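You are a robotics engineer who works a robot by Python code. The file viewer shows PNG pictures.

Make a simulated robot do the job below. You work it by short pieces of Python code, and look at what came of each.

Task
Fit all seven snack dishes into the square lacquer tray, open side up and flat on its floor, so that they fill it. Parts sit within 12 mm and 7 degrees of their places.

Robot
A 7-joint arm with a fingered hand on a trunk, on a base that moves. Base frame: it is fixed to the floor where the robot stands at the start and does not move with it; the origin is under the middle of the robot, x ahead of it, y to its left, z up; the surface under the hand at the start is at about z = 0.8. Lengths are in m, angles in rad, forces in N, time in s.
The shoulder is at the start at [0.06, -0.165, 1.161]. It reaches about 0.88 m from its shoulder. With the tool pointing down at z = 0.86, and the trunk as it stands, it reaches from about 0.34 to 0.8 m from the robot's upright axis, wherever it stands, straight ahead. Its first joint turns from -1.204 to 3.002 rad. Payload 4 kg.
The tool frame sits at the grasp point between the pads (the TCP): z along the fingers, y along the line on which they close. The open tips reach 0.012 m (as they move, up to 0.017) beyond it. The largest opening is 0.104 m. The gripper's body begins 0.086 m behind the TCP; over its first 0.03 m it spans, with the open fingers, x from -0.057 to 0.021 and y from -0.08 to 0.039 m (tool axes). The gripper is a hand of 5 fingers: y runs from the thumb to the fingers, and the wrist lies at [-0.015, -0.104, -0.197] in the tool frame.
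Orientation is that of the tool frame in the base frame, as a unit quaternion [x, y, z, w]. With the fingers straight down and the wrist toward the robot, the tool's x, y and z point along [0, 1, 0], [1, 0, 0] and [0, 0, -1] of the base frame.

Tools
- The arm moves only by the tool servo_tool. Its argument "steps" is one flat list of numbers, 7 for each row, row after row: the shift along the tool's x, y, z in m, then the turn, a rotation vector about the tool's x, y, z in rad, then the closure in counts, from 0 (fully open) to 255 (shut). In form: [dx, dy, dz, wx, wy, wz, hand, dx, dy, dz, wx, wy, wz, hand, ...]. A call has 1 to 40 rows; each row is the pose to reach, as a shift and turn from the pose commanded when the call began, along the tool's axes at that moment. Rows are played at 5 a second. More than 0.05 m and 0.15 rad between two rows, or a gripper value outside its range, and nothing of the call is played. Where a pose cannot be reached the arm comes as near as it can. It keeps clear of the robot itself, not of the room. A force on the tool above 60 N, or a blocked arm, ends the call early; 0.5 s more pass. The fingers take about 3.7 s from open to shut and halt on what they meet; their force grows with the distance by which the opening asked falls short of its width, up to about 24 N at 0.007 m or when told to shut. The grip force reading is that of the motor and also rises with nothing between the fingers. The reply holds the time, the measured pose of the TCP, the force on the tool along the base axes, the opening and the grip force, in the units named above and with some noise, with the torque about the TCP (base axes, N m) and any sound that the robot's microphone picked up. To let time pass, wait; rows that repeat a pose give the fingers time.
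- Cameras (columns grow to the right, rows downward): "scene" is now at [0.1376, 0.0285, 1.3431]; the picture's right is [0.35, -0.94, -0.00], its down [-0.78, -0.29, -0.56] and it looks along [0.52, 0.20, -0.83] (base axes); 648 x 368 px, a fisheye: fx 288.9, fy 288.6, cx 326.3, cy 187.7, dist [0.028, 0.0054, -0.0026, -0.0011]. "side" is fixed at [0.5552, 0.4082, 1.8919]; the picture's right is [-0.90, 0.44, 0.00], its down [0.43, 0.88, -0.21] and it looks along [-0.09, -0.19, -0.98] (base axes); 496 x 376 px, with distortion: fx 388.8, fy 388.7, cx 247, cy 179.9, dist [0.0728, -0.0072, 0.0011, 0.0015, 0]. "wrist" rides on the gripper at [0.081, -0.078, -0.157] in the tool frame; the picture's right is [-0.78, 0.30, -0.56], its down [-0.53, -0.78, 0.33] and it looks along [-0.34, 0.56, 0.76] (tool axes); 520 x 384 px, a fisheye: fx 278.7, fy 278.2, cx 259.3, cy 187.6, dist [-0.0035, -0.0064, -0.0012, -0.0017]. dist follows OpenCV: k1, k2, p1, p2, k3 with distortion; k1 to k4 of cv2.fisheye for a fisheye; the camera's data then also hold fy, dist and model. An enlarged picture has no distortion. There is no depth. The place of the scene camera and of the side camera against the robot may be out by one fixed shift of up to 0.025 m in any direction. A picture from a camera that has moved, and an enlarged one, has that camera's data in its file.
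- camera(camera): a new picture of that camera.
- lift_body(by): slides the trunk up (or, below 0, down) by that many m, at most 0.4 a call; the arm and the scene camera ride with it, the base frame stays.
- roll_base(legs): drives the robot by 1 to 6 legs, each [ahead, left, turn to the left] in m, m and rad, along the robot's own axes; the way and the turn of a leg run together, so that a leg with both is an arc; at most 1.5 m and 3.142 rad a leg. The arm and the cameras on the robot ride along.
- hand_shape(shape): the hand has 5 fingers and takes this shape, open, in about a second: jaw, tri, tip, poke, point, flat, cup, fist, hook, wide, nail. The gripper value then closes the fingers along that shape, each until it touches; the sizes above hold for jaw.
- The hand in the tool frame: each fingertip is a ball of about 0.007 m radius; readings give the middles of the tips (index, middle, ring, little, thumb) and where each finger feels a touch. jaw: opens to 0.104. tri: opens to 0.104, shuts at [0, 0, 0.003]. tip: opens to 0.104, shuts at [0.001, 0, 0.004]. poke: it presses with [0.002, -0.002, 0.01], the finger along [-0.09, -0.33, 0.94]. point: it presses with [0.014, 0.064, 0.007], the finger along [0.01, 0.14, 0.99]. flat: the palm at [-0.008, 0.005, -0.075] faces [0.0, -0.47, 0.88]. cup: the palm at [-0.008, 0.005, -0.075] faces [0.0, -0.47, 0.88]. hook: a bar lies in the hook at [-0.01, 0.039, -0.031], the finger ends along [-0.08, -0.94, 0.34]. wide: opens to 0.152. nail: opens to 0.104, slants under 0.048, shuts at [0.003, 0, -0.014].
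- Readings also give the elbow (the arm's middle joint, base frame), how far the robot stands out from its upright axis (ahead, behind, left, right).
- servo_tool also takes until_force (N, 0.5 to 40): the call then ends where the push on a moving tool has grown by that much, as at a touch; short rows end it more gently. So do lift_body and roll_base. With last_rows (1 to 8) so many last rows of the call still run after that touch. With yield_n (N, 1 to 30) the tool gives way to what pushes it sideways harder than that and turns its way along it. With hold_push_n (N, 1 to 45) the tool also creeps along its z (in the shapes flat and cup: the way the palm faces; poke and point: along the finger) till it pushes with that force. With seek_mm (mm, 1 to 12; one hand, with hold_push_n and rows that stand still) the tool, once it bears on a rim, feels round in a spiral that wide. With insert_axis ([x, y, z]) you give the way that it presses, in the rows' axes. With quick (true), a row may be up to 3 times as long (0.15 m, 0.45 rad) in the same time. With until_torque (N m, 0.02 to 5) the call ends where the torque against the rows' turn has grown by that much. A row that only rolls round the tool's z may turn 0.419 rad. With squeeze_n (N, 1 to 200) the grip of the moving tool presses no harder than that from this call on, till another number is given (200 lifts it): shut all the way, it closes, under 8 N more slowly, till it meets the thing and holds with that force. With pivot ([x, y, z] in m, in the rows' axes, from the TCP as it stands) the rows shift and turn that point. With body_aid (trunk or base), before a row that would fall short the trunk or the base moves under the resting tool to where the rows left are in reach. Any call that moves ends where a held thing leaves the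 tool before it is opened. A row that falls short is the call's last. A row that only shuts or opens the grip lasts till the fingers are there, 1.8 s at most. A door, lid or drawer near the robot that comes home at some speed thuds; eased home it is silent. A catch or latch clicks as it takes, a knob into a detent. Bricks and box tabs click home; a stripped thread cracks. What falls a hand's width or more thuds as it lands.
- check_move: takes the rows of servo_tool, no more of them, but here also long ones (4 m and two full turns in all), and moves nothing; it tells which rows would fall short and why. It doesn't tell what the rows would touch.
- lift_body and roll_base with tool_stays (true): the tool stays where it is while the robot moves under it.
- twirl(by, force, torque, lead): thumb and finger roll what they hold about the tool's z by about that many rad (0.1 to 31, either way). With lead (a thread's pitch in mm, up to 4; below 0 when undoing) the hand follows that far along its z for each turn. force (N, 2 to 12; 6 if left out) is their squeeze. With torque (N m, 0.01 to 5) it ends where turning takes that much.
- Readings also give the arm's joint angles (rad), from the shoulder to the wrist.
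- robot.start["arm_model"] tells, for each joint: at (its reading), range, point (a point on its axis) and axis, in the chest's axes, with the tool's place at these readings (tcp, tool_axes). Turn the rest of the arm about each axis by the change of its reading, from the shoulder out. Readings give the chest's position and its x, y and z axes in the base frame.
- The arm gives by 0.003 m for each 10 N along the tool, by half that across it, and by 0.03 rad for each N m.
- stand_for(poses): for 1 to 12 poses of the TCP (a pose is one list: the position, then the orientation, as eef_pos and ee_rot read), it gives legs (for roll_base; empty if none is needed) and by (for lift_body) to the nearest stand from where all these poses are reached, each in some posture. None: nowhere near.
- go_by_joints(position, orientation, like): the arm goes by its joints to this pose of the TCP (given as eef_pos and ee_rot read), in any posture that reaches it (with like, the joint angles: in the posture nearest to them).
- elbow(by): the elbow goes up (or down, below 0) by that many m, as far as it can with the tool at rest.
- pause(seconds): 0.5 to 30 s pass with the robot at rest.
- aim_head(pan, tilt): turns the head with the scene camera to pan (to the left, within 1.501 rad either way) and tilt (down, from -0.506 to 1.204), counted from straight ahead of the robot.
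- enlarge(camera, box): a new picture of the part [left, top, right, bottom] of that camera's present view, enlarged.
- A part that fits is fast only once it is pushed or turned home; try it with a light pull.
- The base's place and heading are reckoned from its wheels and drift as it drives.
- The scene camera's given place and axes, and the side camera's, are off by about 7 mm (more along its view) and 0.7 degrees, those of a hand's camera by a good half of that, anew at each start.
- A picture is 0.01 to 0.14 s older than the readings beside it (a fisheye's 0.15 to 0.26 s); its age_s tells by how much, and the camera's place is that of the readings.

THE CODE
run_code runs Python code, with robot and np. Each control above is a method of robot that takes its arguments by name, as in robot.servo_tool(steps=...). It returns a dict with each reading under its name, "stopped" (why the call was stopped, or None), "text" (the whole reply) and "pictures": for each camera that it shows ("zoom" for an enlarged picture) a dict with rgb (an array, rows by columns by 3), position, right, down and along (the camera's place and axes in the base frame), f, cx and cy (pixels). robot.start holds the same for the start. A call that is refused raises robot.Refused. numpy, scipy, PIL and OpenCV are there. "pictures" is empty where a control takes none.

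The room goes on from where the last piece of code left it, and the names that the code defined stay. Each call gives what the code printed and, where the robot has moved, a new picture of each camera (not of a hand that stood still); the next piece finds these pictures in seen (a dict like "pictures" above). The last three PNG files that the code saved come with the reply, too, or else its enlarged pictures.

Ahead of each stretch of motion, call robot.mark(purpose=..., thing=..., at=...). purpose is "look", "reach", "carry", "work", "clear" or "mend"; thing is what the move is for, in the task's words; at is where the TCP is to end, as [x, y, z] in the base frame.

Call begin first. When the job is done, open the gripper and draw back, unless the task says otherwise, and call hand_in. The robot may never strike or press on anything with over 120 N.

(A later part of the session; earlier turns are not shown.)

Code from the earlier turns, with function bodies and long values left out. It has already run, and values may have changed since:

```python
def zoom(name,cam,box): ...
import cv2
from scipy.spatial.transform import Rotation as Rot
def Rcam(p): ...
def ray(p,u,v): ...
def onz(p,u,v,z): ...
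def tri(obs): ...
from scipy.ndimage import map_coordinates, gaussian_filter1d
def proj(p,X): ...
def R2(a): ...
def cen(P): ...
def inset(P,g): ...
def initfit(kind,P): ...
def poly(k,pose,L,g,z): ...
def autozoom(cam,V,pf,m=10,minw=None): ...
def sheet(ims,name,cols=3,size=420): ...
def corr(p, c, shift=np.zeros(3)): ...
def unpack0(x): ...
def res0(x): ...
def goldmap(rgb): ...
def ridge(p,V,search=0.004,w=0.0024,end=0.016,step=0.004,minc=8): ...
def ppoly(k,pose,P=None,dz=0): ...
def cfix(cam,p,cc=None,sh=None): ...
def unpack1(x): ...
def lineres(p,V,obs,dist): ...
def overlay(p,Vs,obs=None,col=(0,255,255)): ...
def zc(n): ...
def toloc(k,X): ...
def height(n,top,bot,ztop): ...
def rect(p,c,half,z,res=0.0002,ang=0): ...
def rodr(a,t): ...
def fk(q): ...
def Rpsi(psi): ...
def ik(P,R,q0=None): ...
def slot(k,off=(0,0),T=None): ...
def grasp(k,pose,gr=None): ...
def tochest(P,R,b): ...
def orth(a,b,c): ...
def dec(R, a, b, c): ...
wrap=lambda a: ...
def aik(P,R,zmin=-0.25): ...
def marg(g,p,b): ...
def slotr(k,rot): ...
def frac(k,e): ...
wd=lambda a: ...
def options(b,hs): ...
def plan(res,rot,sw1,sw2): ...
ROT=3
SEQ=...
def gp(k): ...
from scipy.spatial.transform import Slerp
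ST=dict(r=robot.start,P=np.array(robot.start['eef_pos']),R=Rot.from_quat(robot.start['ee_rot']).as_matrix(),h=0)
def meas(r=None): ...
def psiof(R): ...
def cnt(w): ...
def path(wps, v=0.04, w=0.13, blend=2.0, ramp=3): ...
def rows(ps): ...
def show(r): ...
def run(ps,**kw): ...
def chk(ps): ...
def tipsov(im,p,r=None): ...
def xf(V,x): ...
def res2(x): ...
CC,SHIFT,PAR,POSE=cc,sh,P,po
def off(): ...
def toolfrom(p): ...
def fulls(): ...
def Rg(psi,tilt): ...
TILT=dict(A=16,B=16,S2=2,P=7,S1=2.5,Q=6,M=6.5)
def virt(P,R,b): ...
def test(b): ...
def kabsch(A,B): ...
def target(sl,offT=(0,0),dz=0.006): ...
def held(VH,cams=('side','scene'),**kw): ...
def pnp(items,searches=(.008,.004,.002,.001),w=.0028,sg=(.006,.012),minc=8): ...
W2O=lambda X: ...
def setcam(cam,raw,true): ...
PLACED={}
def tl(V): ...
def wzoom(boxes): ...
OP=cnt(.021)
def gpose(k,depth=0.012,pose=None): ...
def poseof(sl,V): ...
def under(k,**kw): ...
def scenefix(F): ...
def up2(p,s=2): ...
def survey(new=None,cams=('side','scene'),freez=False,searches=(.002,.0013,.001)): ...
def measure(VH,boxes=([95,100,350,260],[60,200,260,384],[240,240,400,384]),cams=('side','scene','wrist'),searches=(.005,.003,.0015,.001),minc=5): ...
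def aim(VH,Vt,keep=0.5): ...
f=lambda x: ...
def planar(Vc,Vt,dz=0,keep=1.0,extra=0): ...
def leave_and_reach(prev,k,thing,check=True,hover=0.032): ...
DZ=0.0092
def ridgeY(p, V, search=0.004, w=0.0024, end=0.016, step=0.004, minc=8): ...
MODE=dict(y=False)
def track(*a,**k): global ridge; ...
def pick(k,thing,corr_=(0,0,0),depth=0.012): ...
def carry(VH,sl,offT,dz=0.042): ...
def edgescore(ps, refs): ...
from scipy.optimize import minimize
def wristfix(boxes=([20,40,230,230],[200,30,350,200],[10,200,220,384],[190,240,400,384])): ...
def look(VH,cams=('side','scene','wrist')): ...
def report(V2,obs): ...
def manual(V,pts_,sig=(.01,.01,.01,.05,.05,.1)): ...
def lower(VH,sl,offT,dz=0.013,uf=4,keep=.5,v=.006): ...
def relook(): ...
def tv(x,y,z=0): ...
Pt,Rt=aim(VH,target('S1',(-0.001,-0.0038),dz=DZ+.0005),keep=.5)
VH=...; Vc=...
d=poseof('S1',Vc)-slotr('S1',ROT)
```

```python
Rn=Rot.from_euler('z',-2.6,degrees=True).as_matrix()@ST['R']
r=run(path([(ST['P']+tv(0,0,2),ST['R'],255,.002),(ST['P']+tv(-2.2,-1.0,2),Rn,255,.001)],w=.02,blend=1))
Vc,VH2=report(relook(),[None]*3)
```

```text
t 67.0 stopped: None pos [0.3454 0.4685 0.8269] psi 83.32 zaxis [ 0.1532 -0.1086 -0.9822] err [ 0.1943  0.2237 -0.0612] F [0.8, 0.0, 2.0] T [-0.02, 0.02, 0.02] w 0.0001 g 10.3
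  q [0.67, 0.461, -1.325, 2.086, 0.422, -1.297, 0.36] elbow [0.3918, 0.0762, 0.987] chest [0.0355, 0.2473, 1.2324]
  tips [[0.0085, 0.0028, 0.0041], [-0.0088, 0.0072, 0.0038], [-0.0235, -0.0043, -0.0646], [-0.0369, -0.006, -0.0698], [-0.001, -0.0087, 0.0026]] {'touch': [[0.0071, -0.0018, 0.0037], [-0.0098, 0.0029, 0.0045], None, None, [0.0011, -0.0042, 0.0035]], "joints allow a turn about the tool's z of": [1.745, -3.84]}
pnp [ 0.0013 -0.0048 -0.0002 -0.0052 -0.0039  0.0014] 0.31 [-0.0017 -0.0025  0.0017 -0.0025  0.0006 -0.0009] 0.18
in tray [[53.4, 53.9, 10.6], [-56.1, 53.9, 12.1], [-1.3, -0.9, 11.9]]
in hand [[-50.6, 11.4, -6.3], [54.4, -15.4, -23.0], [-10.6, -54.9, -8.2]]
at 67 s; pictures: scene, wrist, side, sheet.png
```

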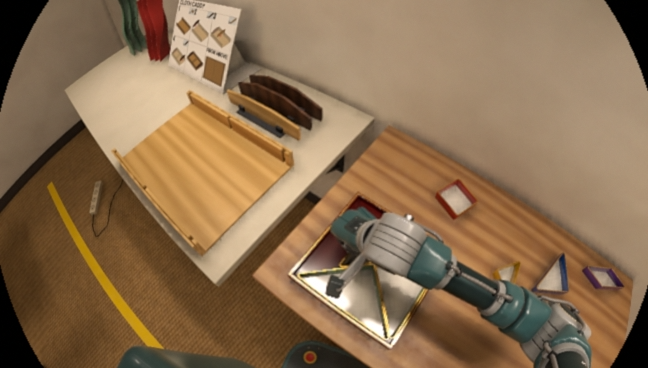

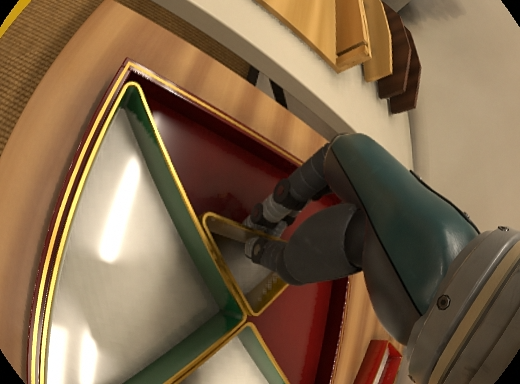

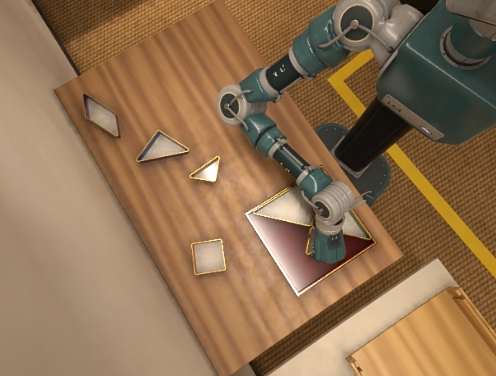

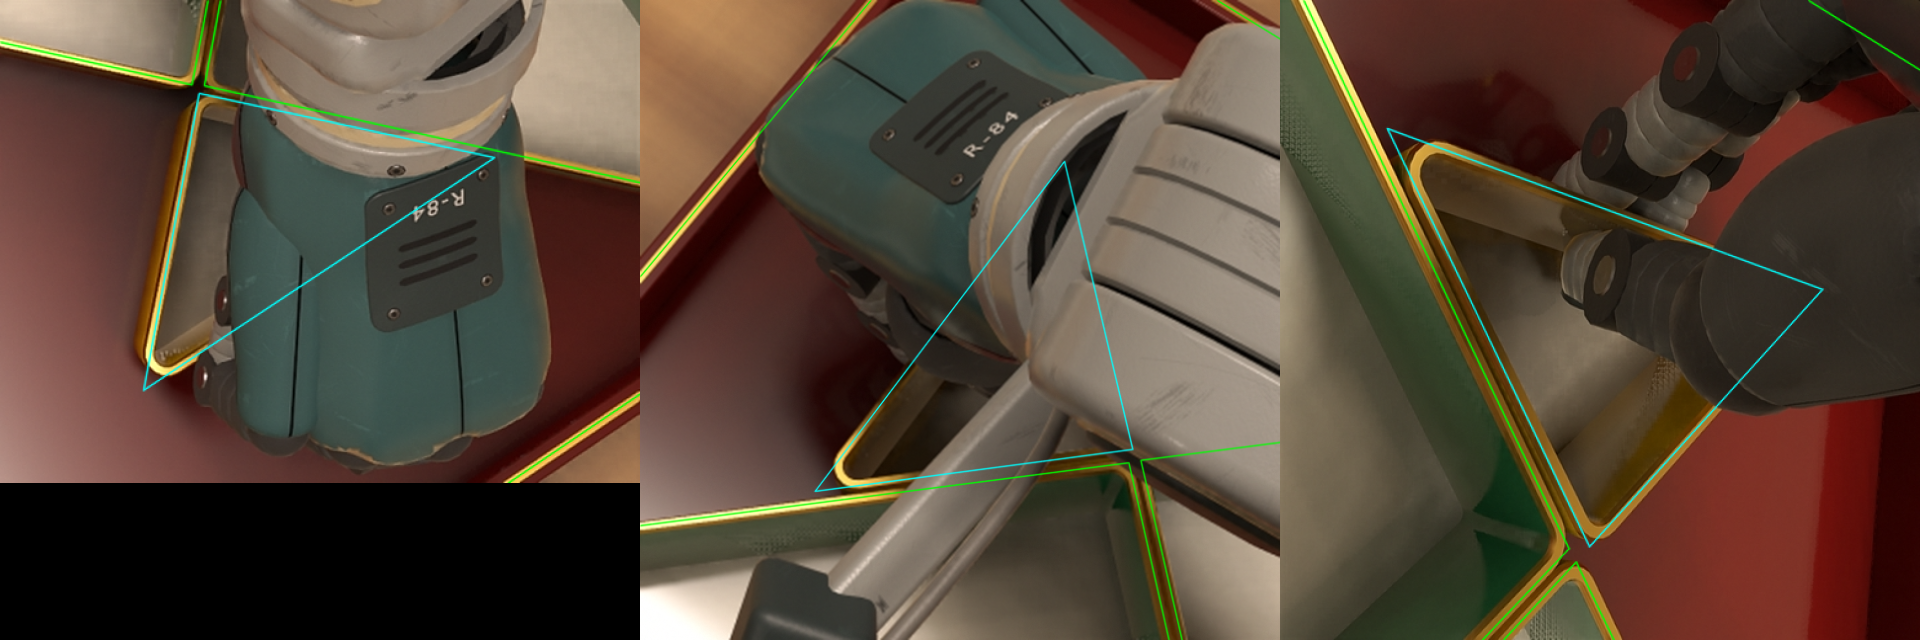

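```python
def leave_and_reach(prev,k,thing,hover=0.032,op=OP):
    Pg,Rq=gpose(k); h0=ST['h']; ST['h']=op
    mk=lambda:path([(ST['P']+[0,0,.004],ST['R'],op,.003),(ST['P']+[0,0,.04],ST['R'],op,.018),(Pg+[0,0,.052],Rq,OP),(Pg+[0,0,hover],Rq,OP,.010)])
    t=robot.check_move(steps=rows(mk()+[(Pg,Rq,OP)]))['text'].split('\n')[0]; print(t); ST['h']=h0
    if not t.startswith('every'): return False
    robot.mark(purpose='clear',thing=prev,at=list(ST['P']+[0,0,.04]))
    run([(ST['P'],ST['R'],op)])
    robot.mark(purpose='reach',thing=thing,at=list(Pg)); run(mk()); return True
SEQ['P']=('P',3,1,.74,True); MODE['y']=False
newS=poseof('S1',target('S1',(0,-.003)))
if leave_and_reach('far small yellow snack dish','P','purple parallelogram snack dish'):
    FREE=['Q']; survey({'S1':newS}); x=under('P',searches=(.005,.002,.001))
```

```text
every row is in reach
t 68.7 stopped: None pos [0.3454 0.4681 0.8263] psi 83.21 zaxis [ 0.1549 -0.1109 -0.9817] err [ 0.1943 -0.1763 -0.6612] F [-0.3, 0.1, 0.3] T [0.01, 0.01, 0.03] w 0.019 g 0.0
  q [0.668, 0.463, -1.325, 2.084, 0.421, -1.297, 0.36] elbow [0.3918, 0.0762, 0.987] chest [0.0358, 0.2475, 1.2324]
  tips [[0.0095, 0.0169, 0.0043], [-0.0084, 0.0188, 0.0039], [-0.0249, -0.0059, -0.0564], [-0.0375, -0.0082, -0.0617], [-0.001, -0.0191, 0.0031]] {'mean force': [-0.16, -0.08, 0.67], "joints allow a turn about the tool's z of": [1.745, -3.84]}
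t 75.3 stopped: None pos [ 0.7757 -0.1628  0.8592] psi -13.16 zaxis [-0.0919  0.0163 -0.9956] err [-0.507  -0.2527  6.4972] F [0.4, 0.4, 0.2] T [-0.03, -0.02, 0.0] w 0.019 g 0.1
  q [0.731, 1.185, -0.784, 0.833, 1.223, -0.831, 0.255] elbow [0.3745, -0.1225, 1.1359] chest [0.0374, 0.2442, 1.2331]
  tips [[0.0095, 0.0169, 0.0043], [-0.0084, 0.0188, 0.0039], [-0.0254, -0.0061, -0.055], [-0.0375, -0.0082, -0.0617], [-0.001, -0.0191, 0.0031]] {"joints allow a turn about the tool's z of": [1.222, -0.524]}
scene [-0.0003 -0.001   0.0011 -0.0001 -0.0014 -0.0009] 0.17
A off mm [-1.2 -1.5] deg -0.17 z 9.2 res 0.14 [48, 48]
B off mm [-2.  -0.8] deg -0.34 z 9.2 res 0.11 [45, 42]
S1 off mm [-0.2 -4. ] deg -0.30 z 9.2 res 0.23 [38, 38]
under P [-0.0004  0.001   0.0009 -0.0011 -0.0013  0.0012] 0.10206625675484714 47
at 75 s; pictures: scene, wrist, side, survey.png, under.png
```

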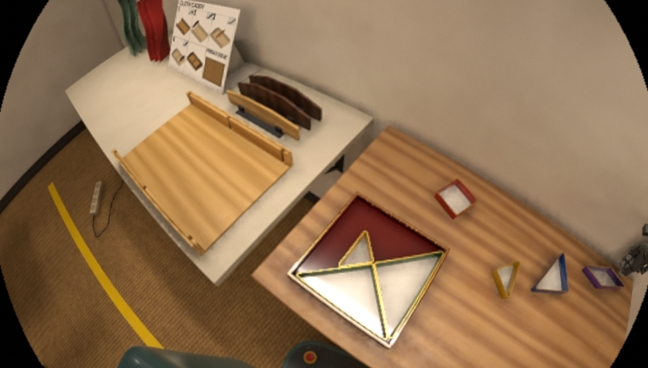

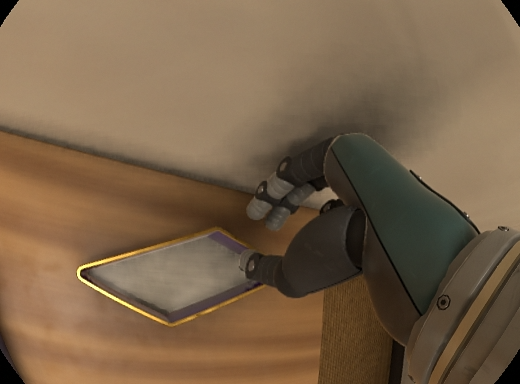

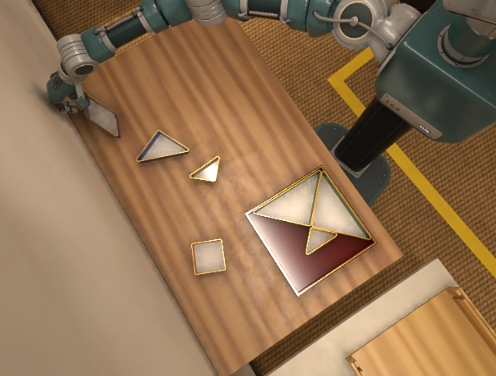

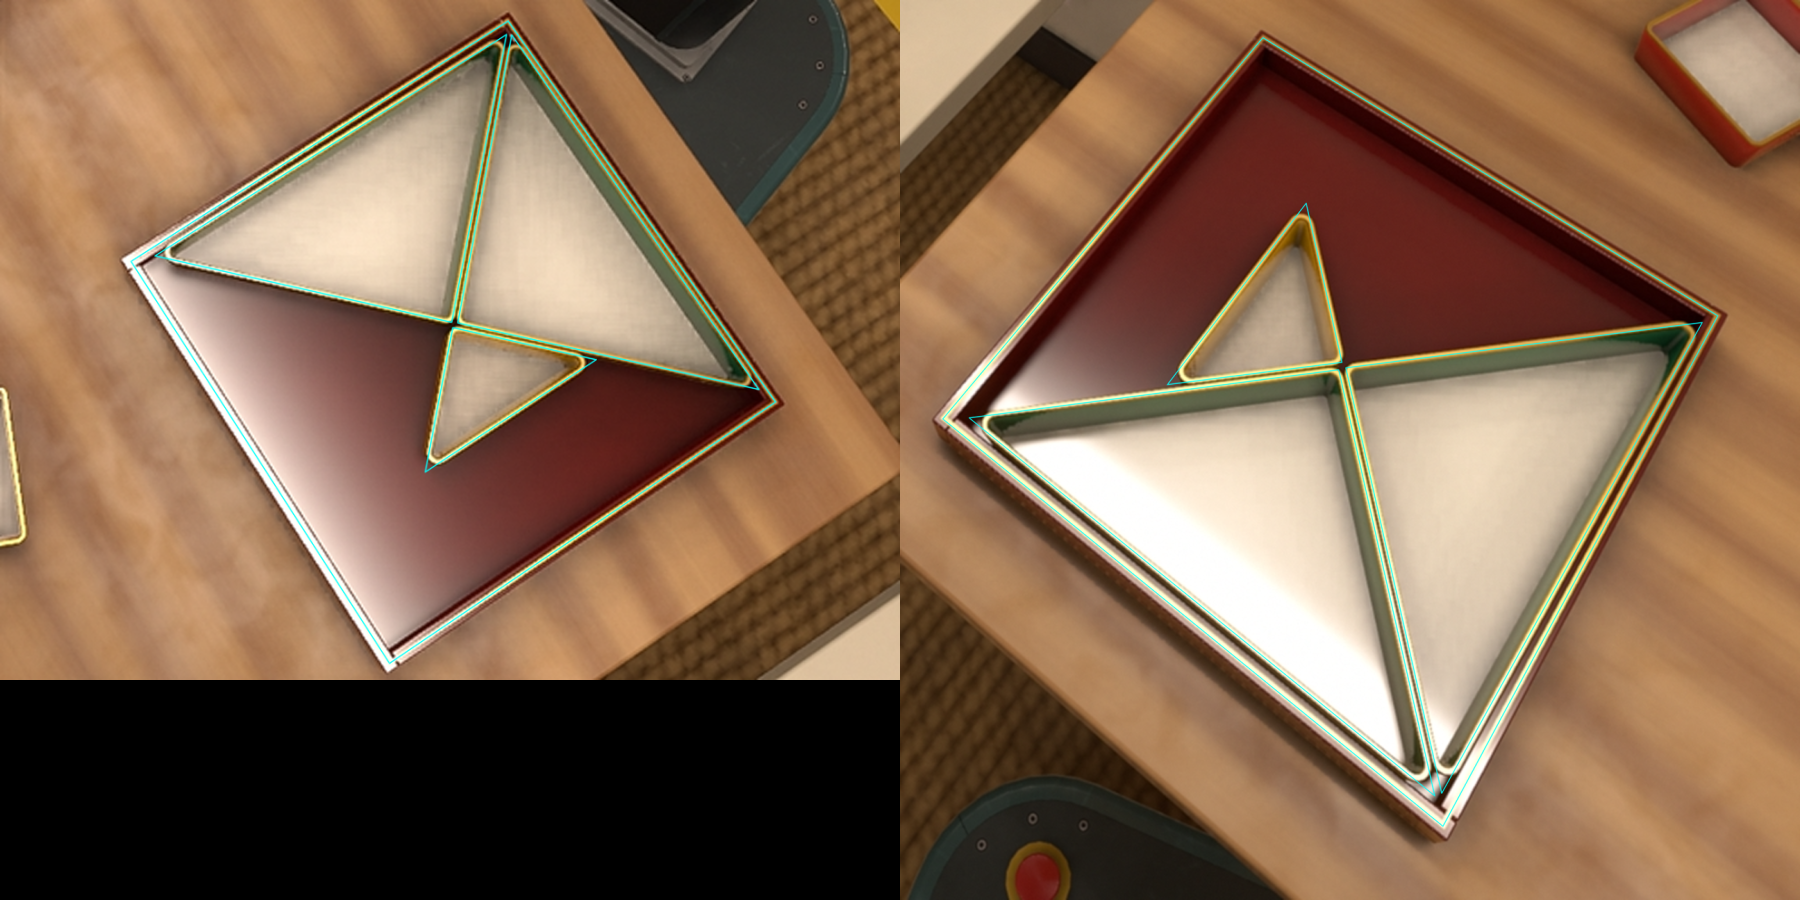

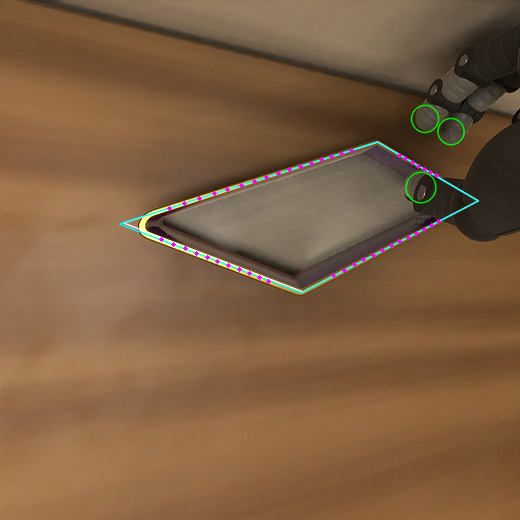

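```python
def pick(k,thing,corr_=(0,0,0),depth=0.012,sq=200,fold=0.7):
    Pg,Rq=gpose(k,depth); Pg=Pg+corr_; ST['P']=ST['P']+fold*(meas()[0]-ST['P']); ST['R']=meas()[1]
    r=run(path([(Pg,Rq,OP)],v=0.008,blend=1),until_force=5)
    if r['stopped'] is not None: return None
    r=run([(ST['P'],ST['R'],255)],squeeze_n=sq)
    if sum(t is not None for t in r.get('touch',[]))<3: return None
    P_,R_=meas(); VH=(ppoly(k,POSE[k])+corr_-P_)@R_
    sl,e,e1,f,ti=SEQ[k]; VH=np.roll(VH,e-e1,axis=0)
    g=VH[e]+(VH[(e+1)%len(VH)]-VH[e])*f; VH[:,1]+=-0.001-np.tan(np.radians(TILT[k]))*(0.003-g[2])-g[1]
    robot.mark(purpose='carry',thing=thing,at=list(kabsch(VH,target(sl,dz=DZ))[0])); return VH
def liftcheck(VH,lean=(0,0)):
    run(path([(ST['P']+[0,0,.010],ST['R'],255,.006),(ST['P']+[lean[0],lean[1],.05],ST['R'],255,.018)]))
    Vw,im2,e=held(VH,('wrist',),w=.003,sig=(.005,.005,.003,.08,.08,.1)); P_,R_=meas(); print(e,Vw,'\n',VH,'\n',(Vw-P_)@R_); sheet(im2,'sheet.png',cols=1,size=640); return (Vw-P_)@R_
VH=pick('P','purple parallelogram snack dish',np.array([0,.0005,.0005]),fold=1)
if VH is not None: VH1=liftcheck(VH,(-.006,.006))
```

```text
t 77.5 stopped: None pos [ 0.7777 -0.1616  0.8198] psi -13.67 zaxis [-0.1018  0.0293 -0.9944] err [ 1.493   0.4473 -1.4028] F [0.3, 0.2, 0.4] T [0.02, 0.03, -0.01] w 0.019 g 0.1
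  q [0.724, 1.101, -0.773, 0.703, 1.236, -0.777, 0.187] elbow [0.3849, -0.1053, 1.1158] chest [0.0376, 0.2443, 1.2331]
  tips [[0.0095, 0.0169, 0.0043], [-0.0084, 0.0188, 0.0039], [-0.0254, -0.0061, -0.055], [-0.0375, -0.0082, -0.0617], [-0.001, -0.0191, 0.0031]] {"joints allow a turn about the tool's z of": [1.047, -0.349]}
t 78.6 stopped: None pos [ 0.7776 -0.1617  0.8195] psi -13.67 zaxis [-0.1021  0.0265 -0.9944] err [ 1.393   0.3473 -1.7028] F [0.2, -0.2, 0.8] T [-0.01, -0.02, 0.01] w 0.0001 g 24.0
  q [0.724, 1.101, -0.775, 0.703, 1.236, -0.777, 0.187] elbow [0.3866, -0.1021, 1.1188] chest [0.0378, 0.2443, 1.233]
  tips [[0.0094, 0.0055, 0.0041], [-0.0083, 0.0058, 0.003], [-0.0253, -0.0073, -0.0571], [-0.0363, -0.0075, -0.0631], [0.0004, -0.0075, 0.0033]] {'mean force': [0.05, 0.32, 0.14], 'touch': [[0.0097, 0.001, 0.0041], [-0.0079, 0.0006, 0.003], None, None, [0.0004, -0.0019, 0.0027]], "joints allow a turn about the tool's z of": [1.047, -0.349]}
t 80.3 stopped: None pos [ 0.7693 -0.1566  0.8707] psi -13.67 zaxis [-0.1061  0.0284 -0.9939] err [-0.907  -0.5527 -0.5028] F [-0.2, -0.3, -1.2] T [-0.03, -0.02, 0.03] w 0.0001 g 24.0
  q [0.71, 1.22, -0.761, 0.906, 1.216, -0.873, 0.305] elbow [0.367, -0.127, 1.1417] chest [0.0377, 0.2441, 1.233]
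  tips [[0.0101, 0.0052, 0.004], [-0.0117, 0.0037, 0.0019], [-0.0254, -0.0054, -0.0647], [-0.0369, -0.0054, -0.0704], [0.002, -0.007, 0.0032]] {'touch': [[0.0101, 0.0009, 0.0041], [-0.012, -0.0003, 0.0041], None, None, [0.0007, -0.0026, 0.0014]], "joints allow a turn about the tool's z of": [1.222, -0.524]}
0.06068497713937296 [[ 0.7731 -0.1342  0.885 ]
 [ 0.7144 -0.0372  0.8753]
 [ 0.696  -0.1137  0.8747]
 [ 0.7546 -0.2107  0.8844]] 
 [[ 0.0198 -0.0025 -0.0104]
 [ 0.0997 -0.083  -0.0018]
 [ 0.021  -0.0825 -0.002 ]
 [-0.0589 -0.0021 -0.0106]] 
 [[ 0.0227 -0.0032 -0.0139]
 [ 0.103  -0.0815  0.0047]
 [ 0.0243 -0.0813  0.005 ]
 [-0.056  -0.003  -0.0136]]
at 80 s; pictures: scene, wrist, side, sheet.png
```

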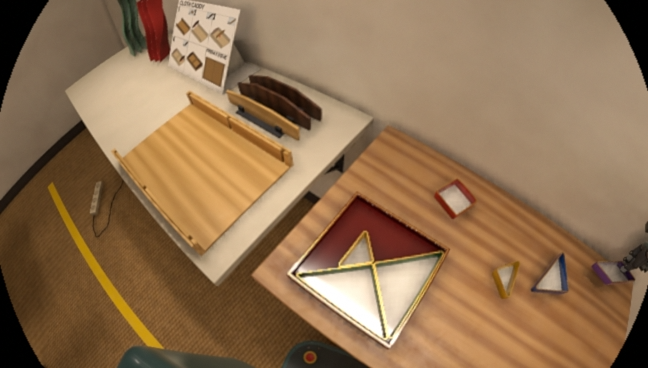

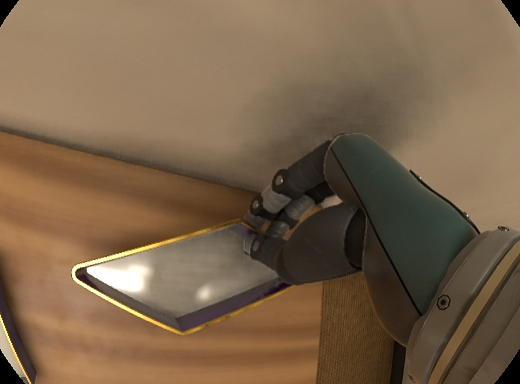

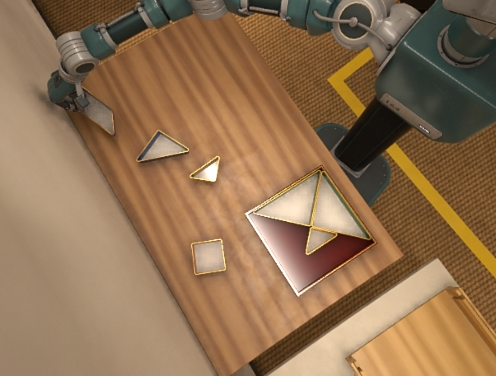

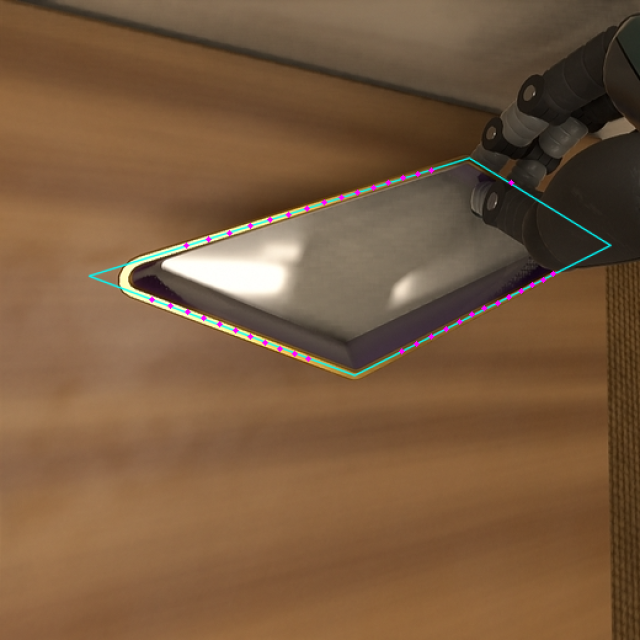

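```python
VH=VH1
def yawed(V,deg,about):
    return Rot.from_euler('z',deg,degrees=True).apply(V-about)+about
def carry2(VH,sl,offT,dz=0.042,yaw=0,extra=(0,0,0)):
    Pt,Rt=kabsch(VH,target(sl,offT,dz=dz)); Rt=Rot.from_euler('z',yaw,degrees=True).as_matrix()@Rt; Pt=Pt+extra
    P1=ST['P']+(Pt-ST['P'])*.1; P1[2]=max(ST['P'][2],Pt[2]+.02); R1=Slerp([0,1],Rot.from_matrix([ST['R'],Rt]))(.1).as_matrix()
    ps_=path([(P1,R1,255),(Pt+[0,0,.02],Rt,255),(Pt,Rt,255,.006)],v=.032,w=.125,blend=2.5)
    t=robot.check_move(steps=rows(ps_))['text'].split('\n')[0]; print(len(ps_),t)
    if t.startswith('every'): run(ps_); return True
def measure(VH,searches=(.005,.003,.0015,.001),V=None):
    V0_=look(VH); V=V0_ if V is None else V; pz=ST['pz']
    V1,o,x1,e1=track(pz[2:],V,sig=(.005,.005,.002,.04,.04,.08),minc=5,w=.003,searches=searches)
    V2,obs,x,e2=track(pz,V1,sig=(.005,.005,.005,.04,.04,.05),minc=5,w=.0028,searches=(.002,.0012))
    print('fit',x1,x,round(e1,2),round(e2,2),[len(o) for o in obs]); return report(V2,obs)
def offs(sl,V): d=poseof(sl,V)-slotr(sl,ROT); print('offsets',(tl(V)-tl(target(sl,dz=DZ))).round(1).tolist(),'yaw %.2f'%np.degrees(wrap(d[2])))
if carry2(VH,'P',(0.015,-0.001),dz=.045,yaw=1):
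    Vc,VH=measure(VH); offs('P',Vc)
```

```text
31 every row is in reach
t 87.7 stopped: None pos [0.369  0.52   0.8638] psi 53.02 zaxis [-0.1395 -0.1919 -0.9714] err [2.409  1.8113 3.1493] F [-0.6, -0.1, -1.1] T [0.03, -0.07, 0.04] w 0.0001 g 24.4
  q [0.834, 0.251, -1.269, 1.88, 0.576, -1.573, 0.869] elbow [0.412, 0.1616, 1.0107] chest [0.0372, 0.2479, 1.2326]
  tips [[0.0038, 0.0054, 0.0044], [-0.0107, 0.0047, 0.003], [-0.0254, -0.0041, -0.0648], [-0.0369, -0.0054, -0.0704], [-0.0026, -0.0067, 0.0018]] {'touch': [[0.0046, 0.0015, 0.0043], [-0.0098, 0.0001, 0.0028], None, None, [-0.003, -0.0027, 0.0021]], "joints allow a turn about the tool's z of": [0.698, -3.665]}
pnp [-0.0017 -0.0024 -0.0017 -0.0022 -0.0004  0.0012] 0.18 [ 0.0003 -0.001   0.001   0.     -0.0022 -0.0007] 0.13
fit [ 0.001  -0.0013  0.     -0.0313 -0.0201 -0.0323] [ 0.0004 -0.0001 -0.0012 -0.0603  0.0139  0.0011] 0.11 0.18 [14, 50, 44]
in tray [[17.1, 116.7, 44.6], [-96.6, 118.2, 45.2], [-41.7, 62.0, 50.1], [72.1, 60.5, 49.5]]
in hand [[21.5, -2.6, -10.4], [104.4, -78.5, 7.2], [25.8, -81.8, 3.3], [-57.1, -5.9, -14.3]]
offsets [[18.0, -0.9, 35.4], [18.0, 0.6, 36.0], [17.3, 0.1, 40.9], [17.3, -1.3, 40.3]] yaw -0.73
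at 88 s; pictures: scene, wrist, side, sheet.png
```

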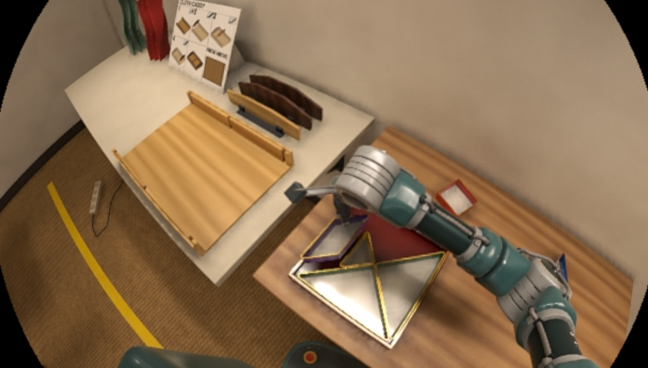

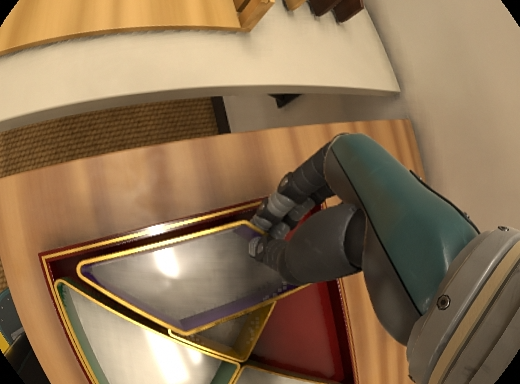

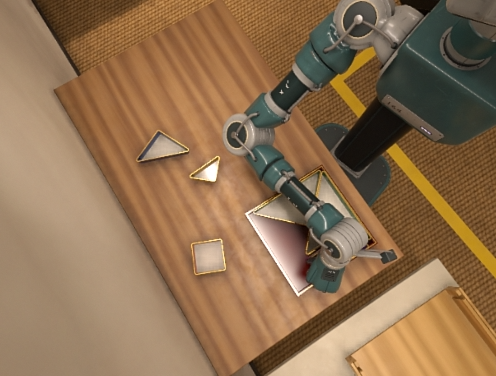

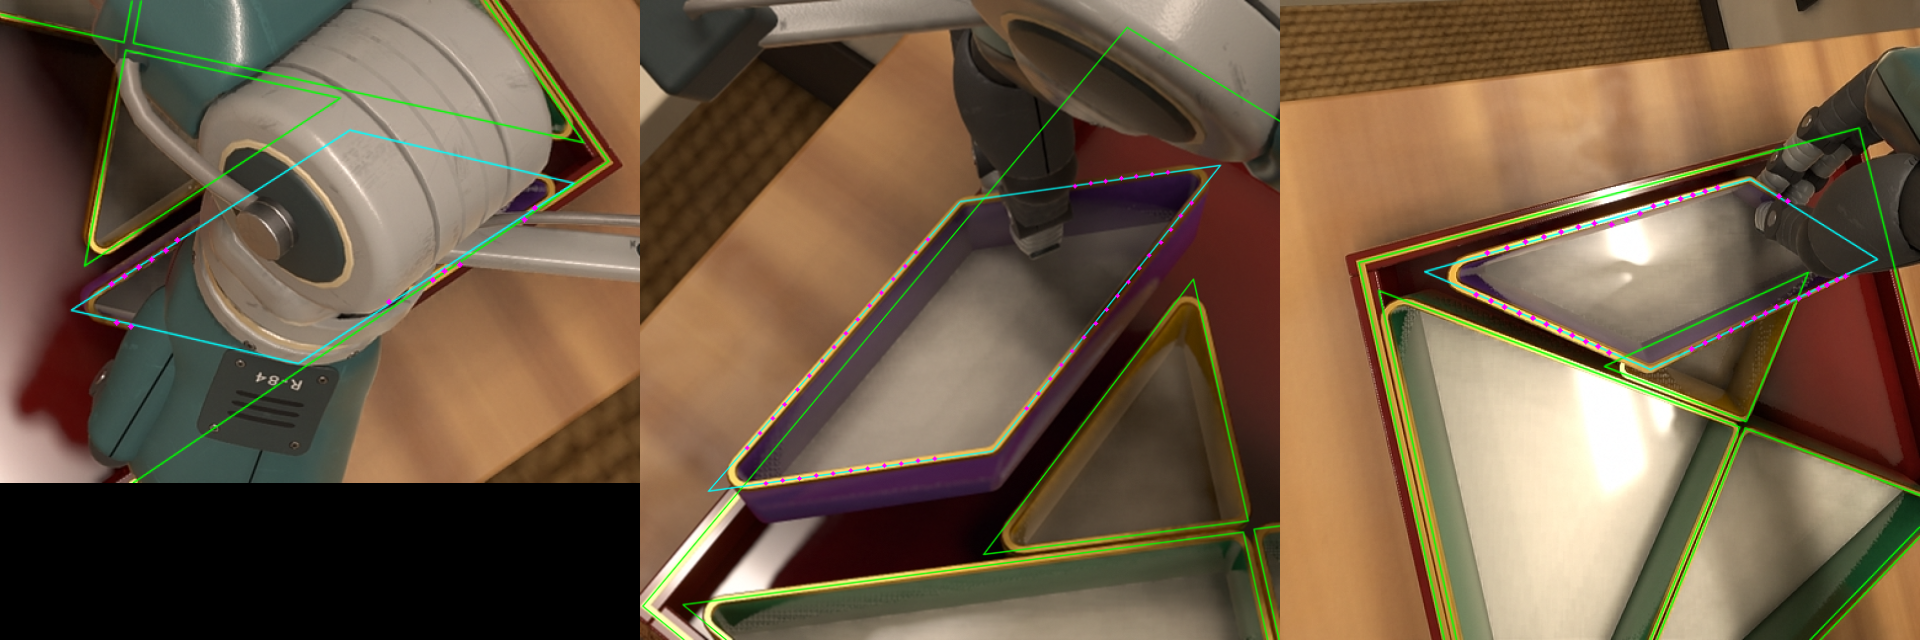

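```python
def lower(VH,sl,offT,dz=0.013,uf=4,keep=.7,v=.005,yaw=0,pre=.003,**kw):
    Pt,Rt=aim(VH,target(sl,offT,dz=dz),keep); Rt=Rot.from_euler('z',yaw,degrees=True).as_matrix()@Rt; z1=ST['P'][2]-pre
    return run(path([(np.r_[Pt[:2],z1],Rt,255,.003),(Pt,Rt,255,v)],w=.03,blend=1),until_force=uf,**kw)
r=lower(VH,'P',(0.015,-0.0016),dz=.023,yaw=.4)
Vc,VH=measure(VH); offs('P',Vc)
```

```text
t 89.7 stopped: None pos [0.3652 0.5196 0.8415] psi 54.59 zaxis [-0.1479 -0.1033 -0.9836] err [0.6464 0.6942 2.7353] F [0.2, 0.1, -1.8] T [0.02, -0.09, -0.03] w 0.0001 g 23.8
  q [0.766, 0.307, -1.274, 1.895, 0.518, -1.429, 0.853] elbow [0.401, 0.1328, 1.0012] chest [0.0371, 0.2478, 1.2326]
  tips [[0.0038, 0.0054, 0.0044], [-0.0107, 0.0047, 0.003], [-0.0254, -0.0041, -0.0648], [-0.0369, -0.0054, -0.0704], [-0.0041, -0.0069, 0.0022]] {'touch': [[0.0036, 0.0009, 0.004], [-0.0107, 0.0015, 0.0027], None, None, [-0.0028, -0.0016, 0.0018]], "joints allow a turn about the tool's z of": [0.873, -3.665]}
pnp [-0.0003 -0.0039  0.0002 -0.0032  0.0039 -0.0009] 0.26 [ 0.0004 -0.0011  0.001  -0.0002 -0.0024 -0.0004] 0.15
fit [-0.0054  0.0048  0.0248 -0.3829  0.2169  0.0335] [-0.     -0.001  -0.0027  0.0239 -0.0258 -0.0136] 0.48 0.44 [17, 8, 40]
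in tray [[7.2, 120.0, 30.0], [-103.3, 121.8, 56.8], [-45.8, 68.3, 61.5], [64.8, 66.5, 34.8]]
in hand [[29.3, -4.2, -16.1], [113.2, -80.5, -24.9], [35.0, -82.3, -34.3], [-48.9, -6.0, -25.5]]
offsets [[8.1, 2.5, 20.8], [11.3, 4.3, 47.6], [13.2, 6.5, 52.3], [10.0, 4.7, 25.6]] yaw 1.39
at 90 s; pictures: scene, wrist, side, sheet.png
```

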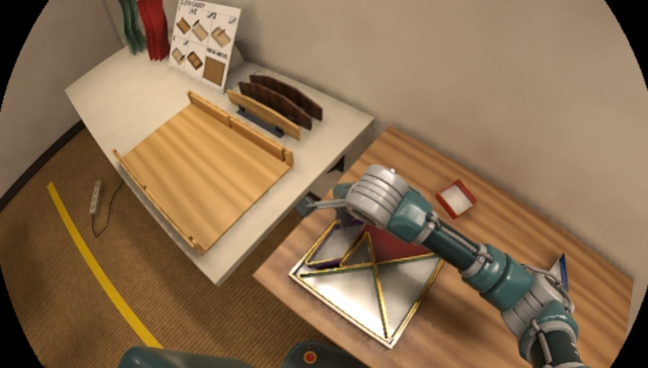

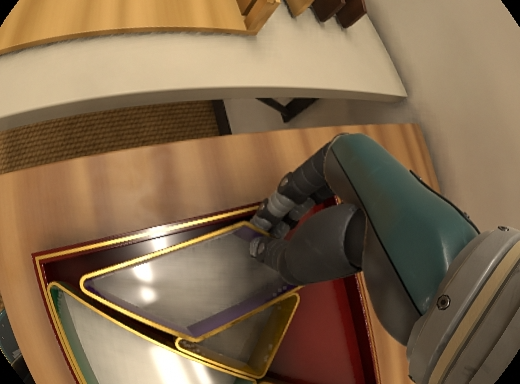

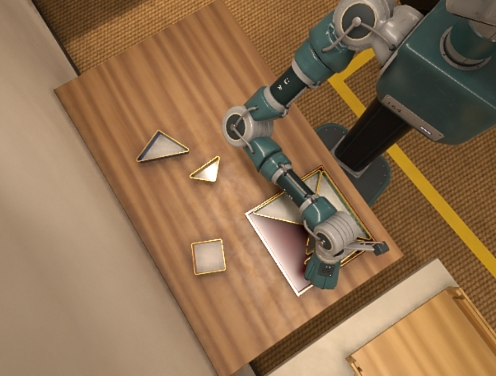

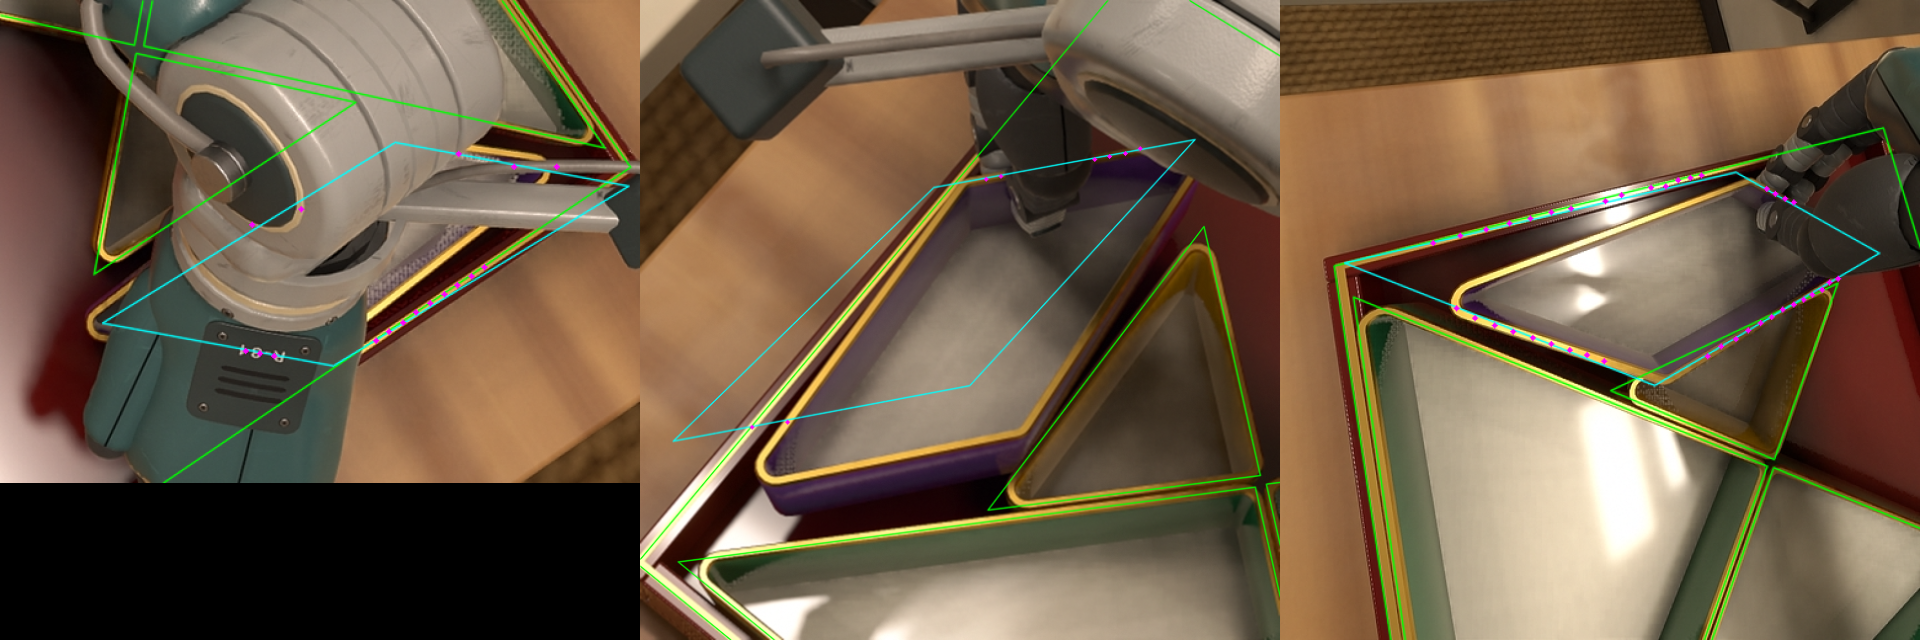

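```python
Vc,VH=manual(target('P',(0.016,-0.002),dz=.028),[(0,1500,272),(0,1620,226),(0,1730,187),(1,1490,325),(1,1600,366),(2,1700,361),(2,1800,304),(3,1770,189),
(0,775,437),(0,860,315),(0,935,205),(1,800,473),(1,1000,437),(2,1050,390),(2,1170,212),(3,990,178),(3,1120,155),
(0,400,290),(0,470,237),(1,490,152),(1,525,156),(2,110,297),(3,103,337)],sig=(.02,.02,.02,.3,.3,.3)); offs('P',Vc)
```

```text
[ 0.0028 -0.0022  0.0011 -0.0197  0.06    0.0662] [ 0.3  0.1  0.5  0.1 -0.2 -0.3  0.7 -0.8 -2.6  0.2  0.  -0.1 -0.2  0.4 -0.   0.3 -0.7 -0.4  0.  -1.8  0.6 -0.9 -0.1]
in tray [[15.7, 114.9, 27.0], [-97.6, 107.4, 34.1], [-38.5, 55.5, 31.2], [74.8, 63.0, 24.1]]
in hand [[19.4, -1.8, -14.1], [97.9, -83.3, -2.3], [19.2, -81.7, -4.5], [-59.2, -0.1, -16.2]]
offsets [[16.5, -2.6, 17.8], [17.0, -10.1, 24.9], [20.5, -6.3, 22.0], [20.0, 1.1, 14.9]] yaw 3.79
at 90 s; pictures: sheet.png
```

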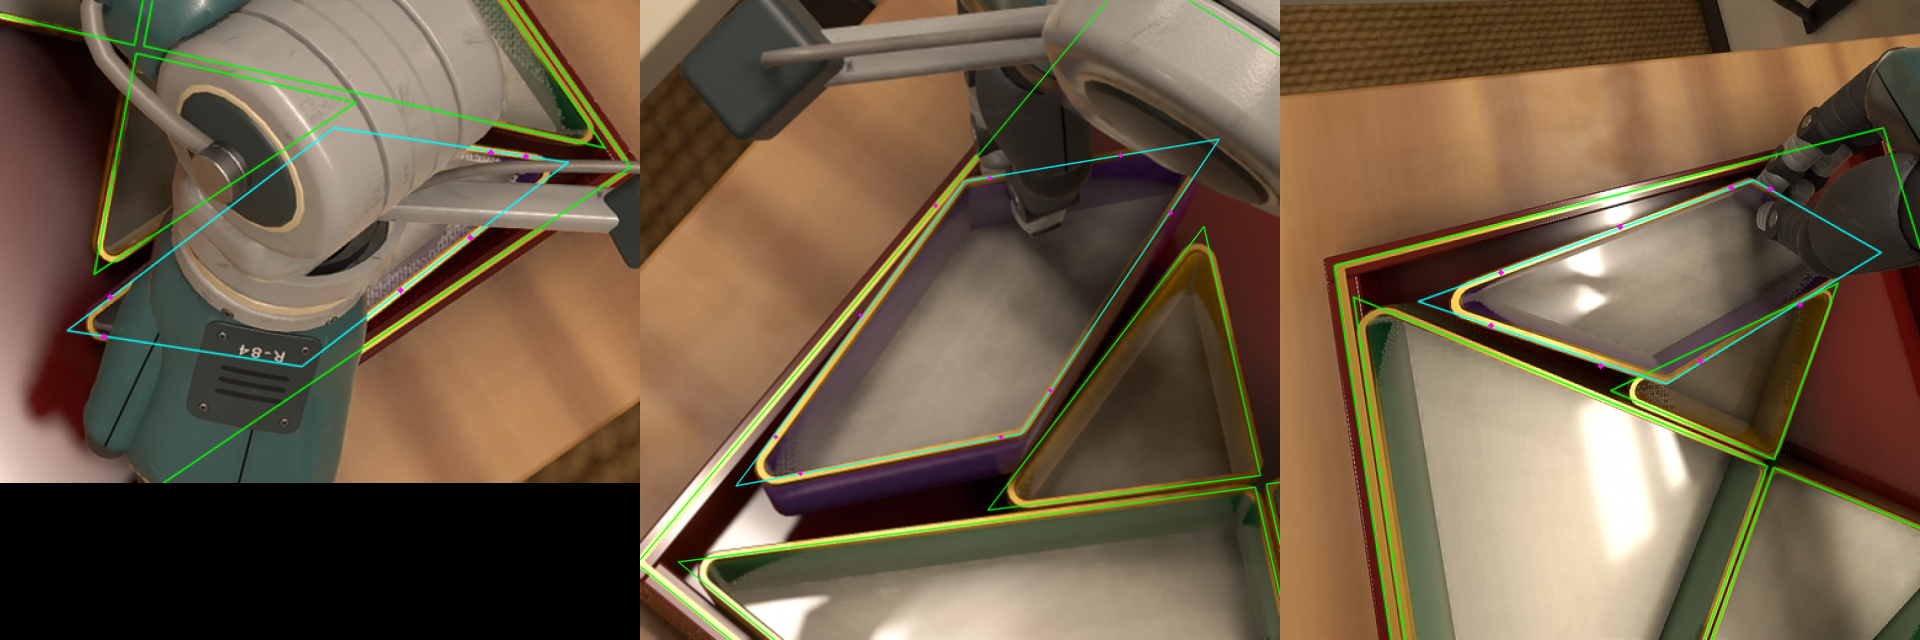

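```python
V2,obs,x,e2=track(ST['pz'],Vc,sig=(.005,.005,.005,.04,.04,.05),minc=5,w=.0028,searches=(.002,.0012)); Vc,VH=report(V2,obs); offs('P',Vc)
r=lower(VH,'P',(0.012,-0.0028),dz=.015,yaw=.5,pre=.002,v=.003)
def coarse(pz,V,about,sig=(.002,.002,.0015,.035,.035,.05),n=1500):
    # search the held dish's pose on the gold-line strength, with the known rims masked out
    refs=[ppoly('T',POSE['T'])]+list(PLACED.values()); Ms=[]
    for p in pz:
        G=goldmap(p['rgb']).astype(np.float32); s=0.0013*p['f']/np.linalg.norm(V.mean(0)-p['position'])
        M=np.clip(cv2.GaussianBlur(G,(0,0),s*.6)-cv2.GaussianBlur(G,(0,0),s*2),0,15)
        for X in refs:
            E=np.vstack([X[i]+(X[(i+1)%len(X)]-X[i])*t for i in range(len(X)) for t in np.linspace(0,1,8)]); cv2.polylines(M,[np.round(proj(p,E)).astype(np.int32)],True,3,int(3.5*s))
        Ms.append(cv2.GaussianBlur(M,(0,0),s*.7))
    E=np.vstack([V[i]+(V[(i+1)%len(V)]-V[i])*t for i in range(len(V)) for t in np.linspace(.12,.88,14)]); sg=np.array(sig)
    T=lambda X,u:Rot.from_rotvec(u[3:]*sg[3:]).apply(X-about)+about+u[:3]*sg[:3]
    def f(u):
        X=T(E,u); t=0
        for p,M in zip(pz,Ms): uv=proj(p,X); t+=map_coordinates(M,[uv[:,1],uv[:,0]],order=1).sum()
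        return -t+4*u@u
    U=np.random.default_rng(1).normal(size=(n,6)); U=U[np.argsort([f(u) for u in U])[:8]]
    b=min((minimize(f,u,method='Nelder-Mead',options=dict(maxfev=400,initial_simplex=u+np.vstack([np.zeros(6),.4*np.eye(6)]))) for u in U),key=lambda s:s.fun)
    return T(V,b.x)
def measure(VH):
    V=look(VH); pz=ST['pz']; V1=coarse(pz,V,meas()[0])
    V2,obs,x,e2=track(pz,V1,sig=(.002,.002,.002,.02,.02,.02),minc=5,w=.0028,searches=(.0015,.001))
    print('fit',x,round(e2,2),[len(o) for o in obs]); return report(V2,obs)
Vc,VH=measure(VH); offs('P',Vc)
```

```text
in tray [[16.0, 115.3, 25.5], [-97.3, 107.0, 32.4], [-37.7, 55.6, 30.0], [75.5, 63.9, 23.1]]
in hand [[19.4, -1.1, -12.7], [97.2, -83.2, -0.7], [18.6, -81.0, -3.5], [-59.2, 1.1, -15.5]]
offsets [[16.8, -2.2, 16.3], [17.3, -10.6, 23.2], [21.2, -6.3, 20.8], [20.7, 2.0, 13.9]] yaw 4.24
t 91.3 stopped: None pos [0.3613 0.519  0.8333] psi 50.66 zaxis [-0.095  -0.0699 -0.993 ] err [1.3824 1.7335 3.708 ] F [0.6, -0.6, -1.2] T [0.01, -0.04, 0.04] w 0.0001 g 24.1
  q [0.724, 0.304, -1.304, 1.922, 0.38, -1.442, 0.941] elbow [0.3899, 0.1346, 0.9899] chest [0.037, 0.2476, 1.2327]
  tips [[0.0038, 0.0051, 0.003], [-0.0108, 0.0062, 0.0023], [-0.0254, -0.0041, -0.0648], [-0.0369, -0.0054, -0.0704], [-0.0041, -0.0069, 0.0022]] {'touch': [[0.0037, 0.0005, 0.0036], [-0.0115, 0.0011, 0.0046], None, None, [-0.0039, -0.0024, 0.0025]], "joints allow a turn about the tool's z of": [0.873, -3.84]}
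pnp [-0.0006 -0.006  -0.0007 -0.0076  0.0011 -0.0043] 0.23 [-0.0001 -0.0011  0.0008 -0.0003 -0.0019 -0.001 ] 0.13
fit [-0.0003  0.     -0.0004 -0.0226  0.0071 -0.0023] 0.25 [19, 38, 42]
in tray [[11.7, 115.6, 13.3], [-102.0, 112.7, 13.5], [-44.9, 58.5, 13.6], [68.8, 61.4, 13.4]]
in hand [[19.4, -1.1, -9.2], [95.6, -84.7, 2.4], [17.1, -81.0, -0.4], [-59.1, 2.7, -12.0]]
offsets [[12.6, -1.9, 4.1], [12.6, -4.9, 4.3], [14.0, -3.4, 4.4], [14.0, -0.4, 4.2]] yaw 1.48
at 91 s; pictures: scene, wrist, side, sheet.png
```

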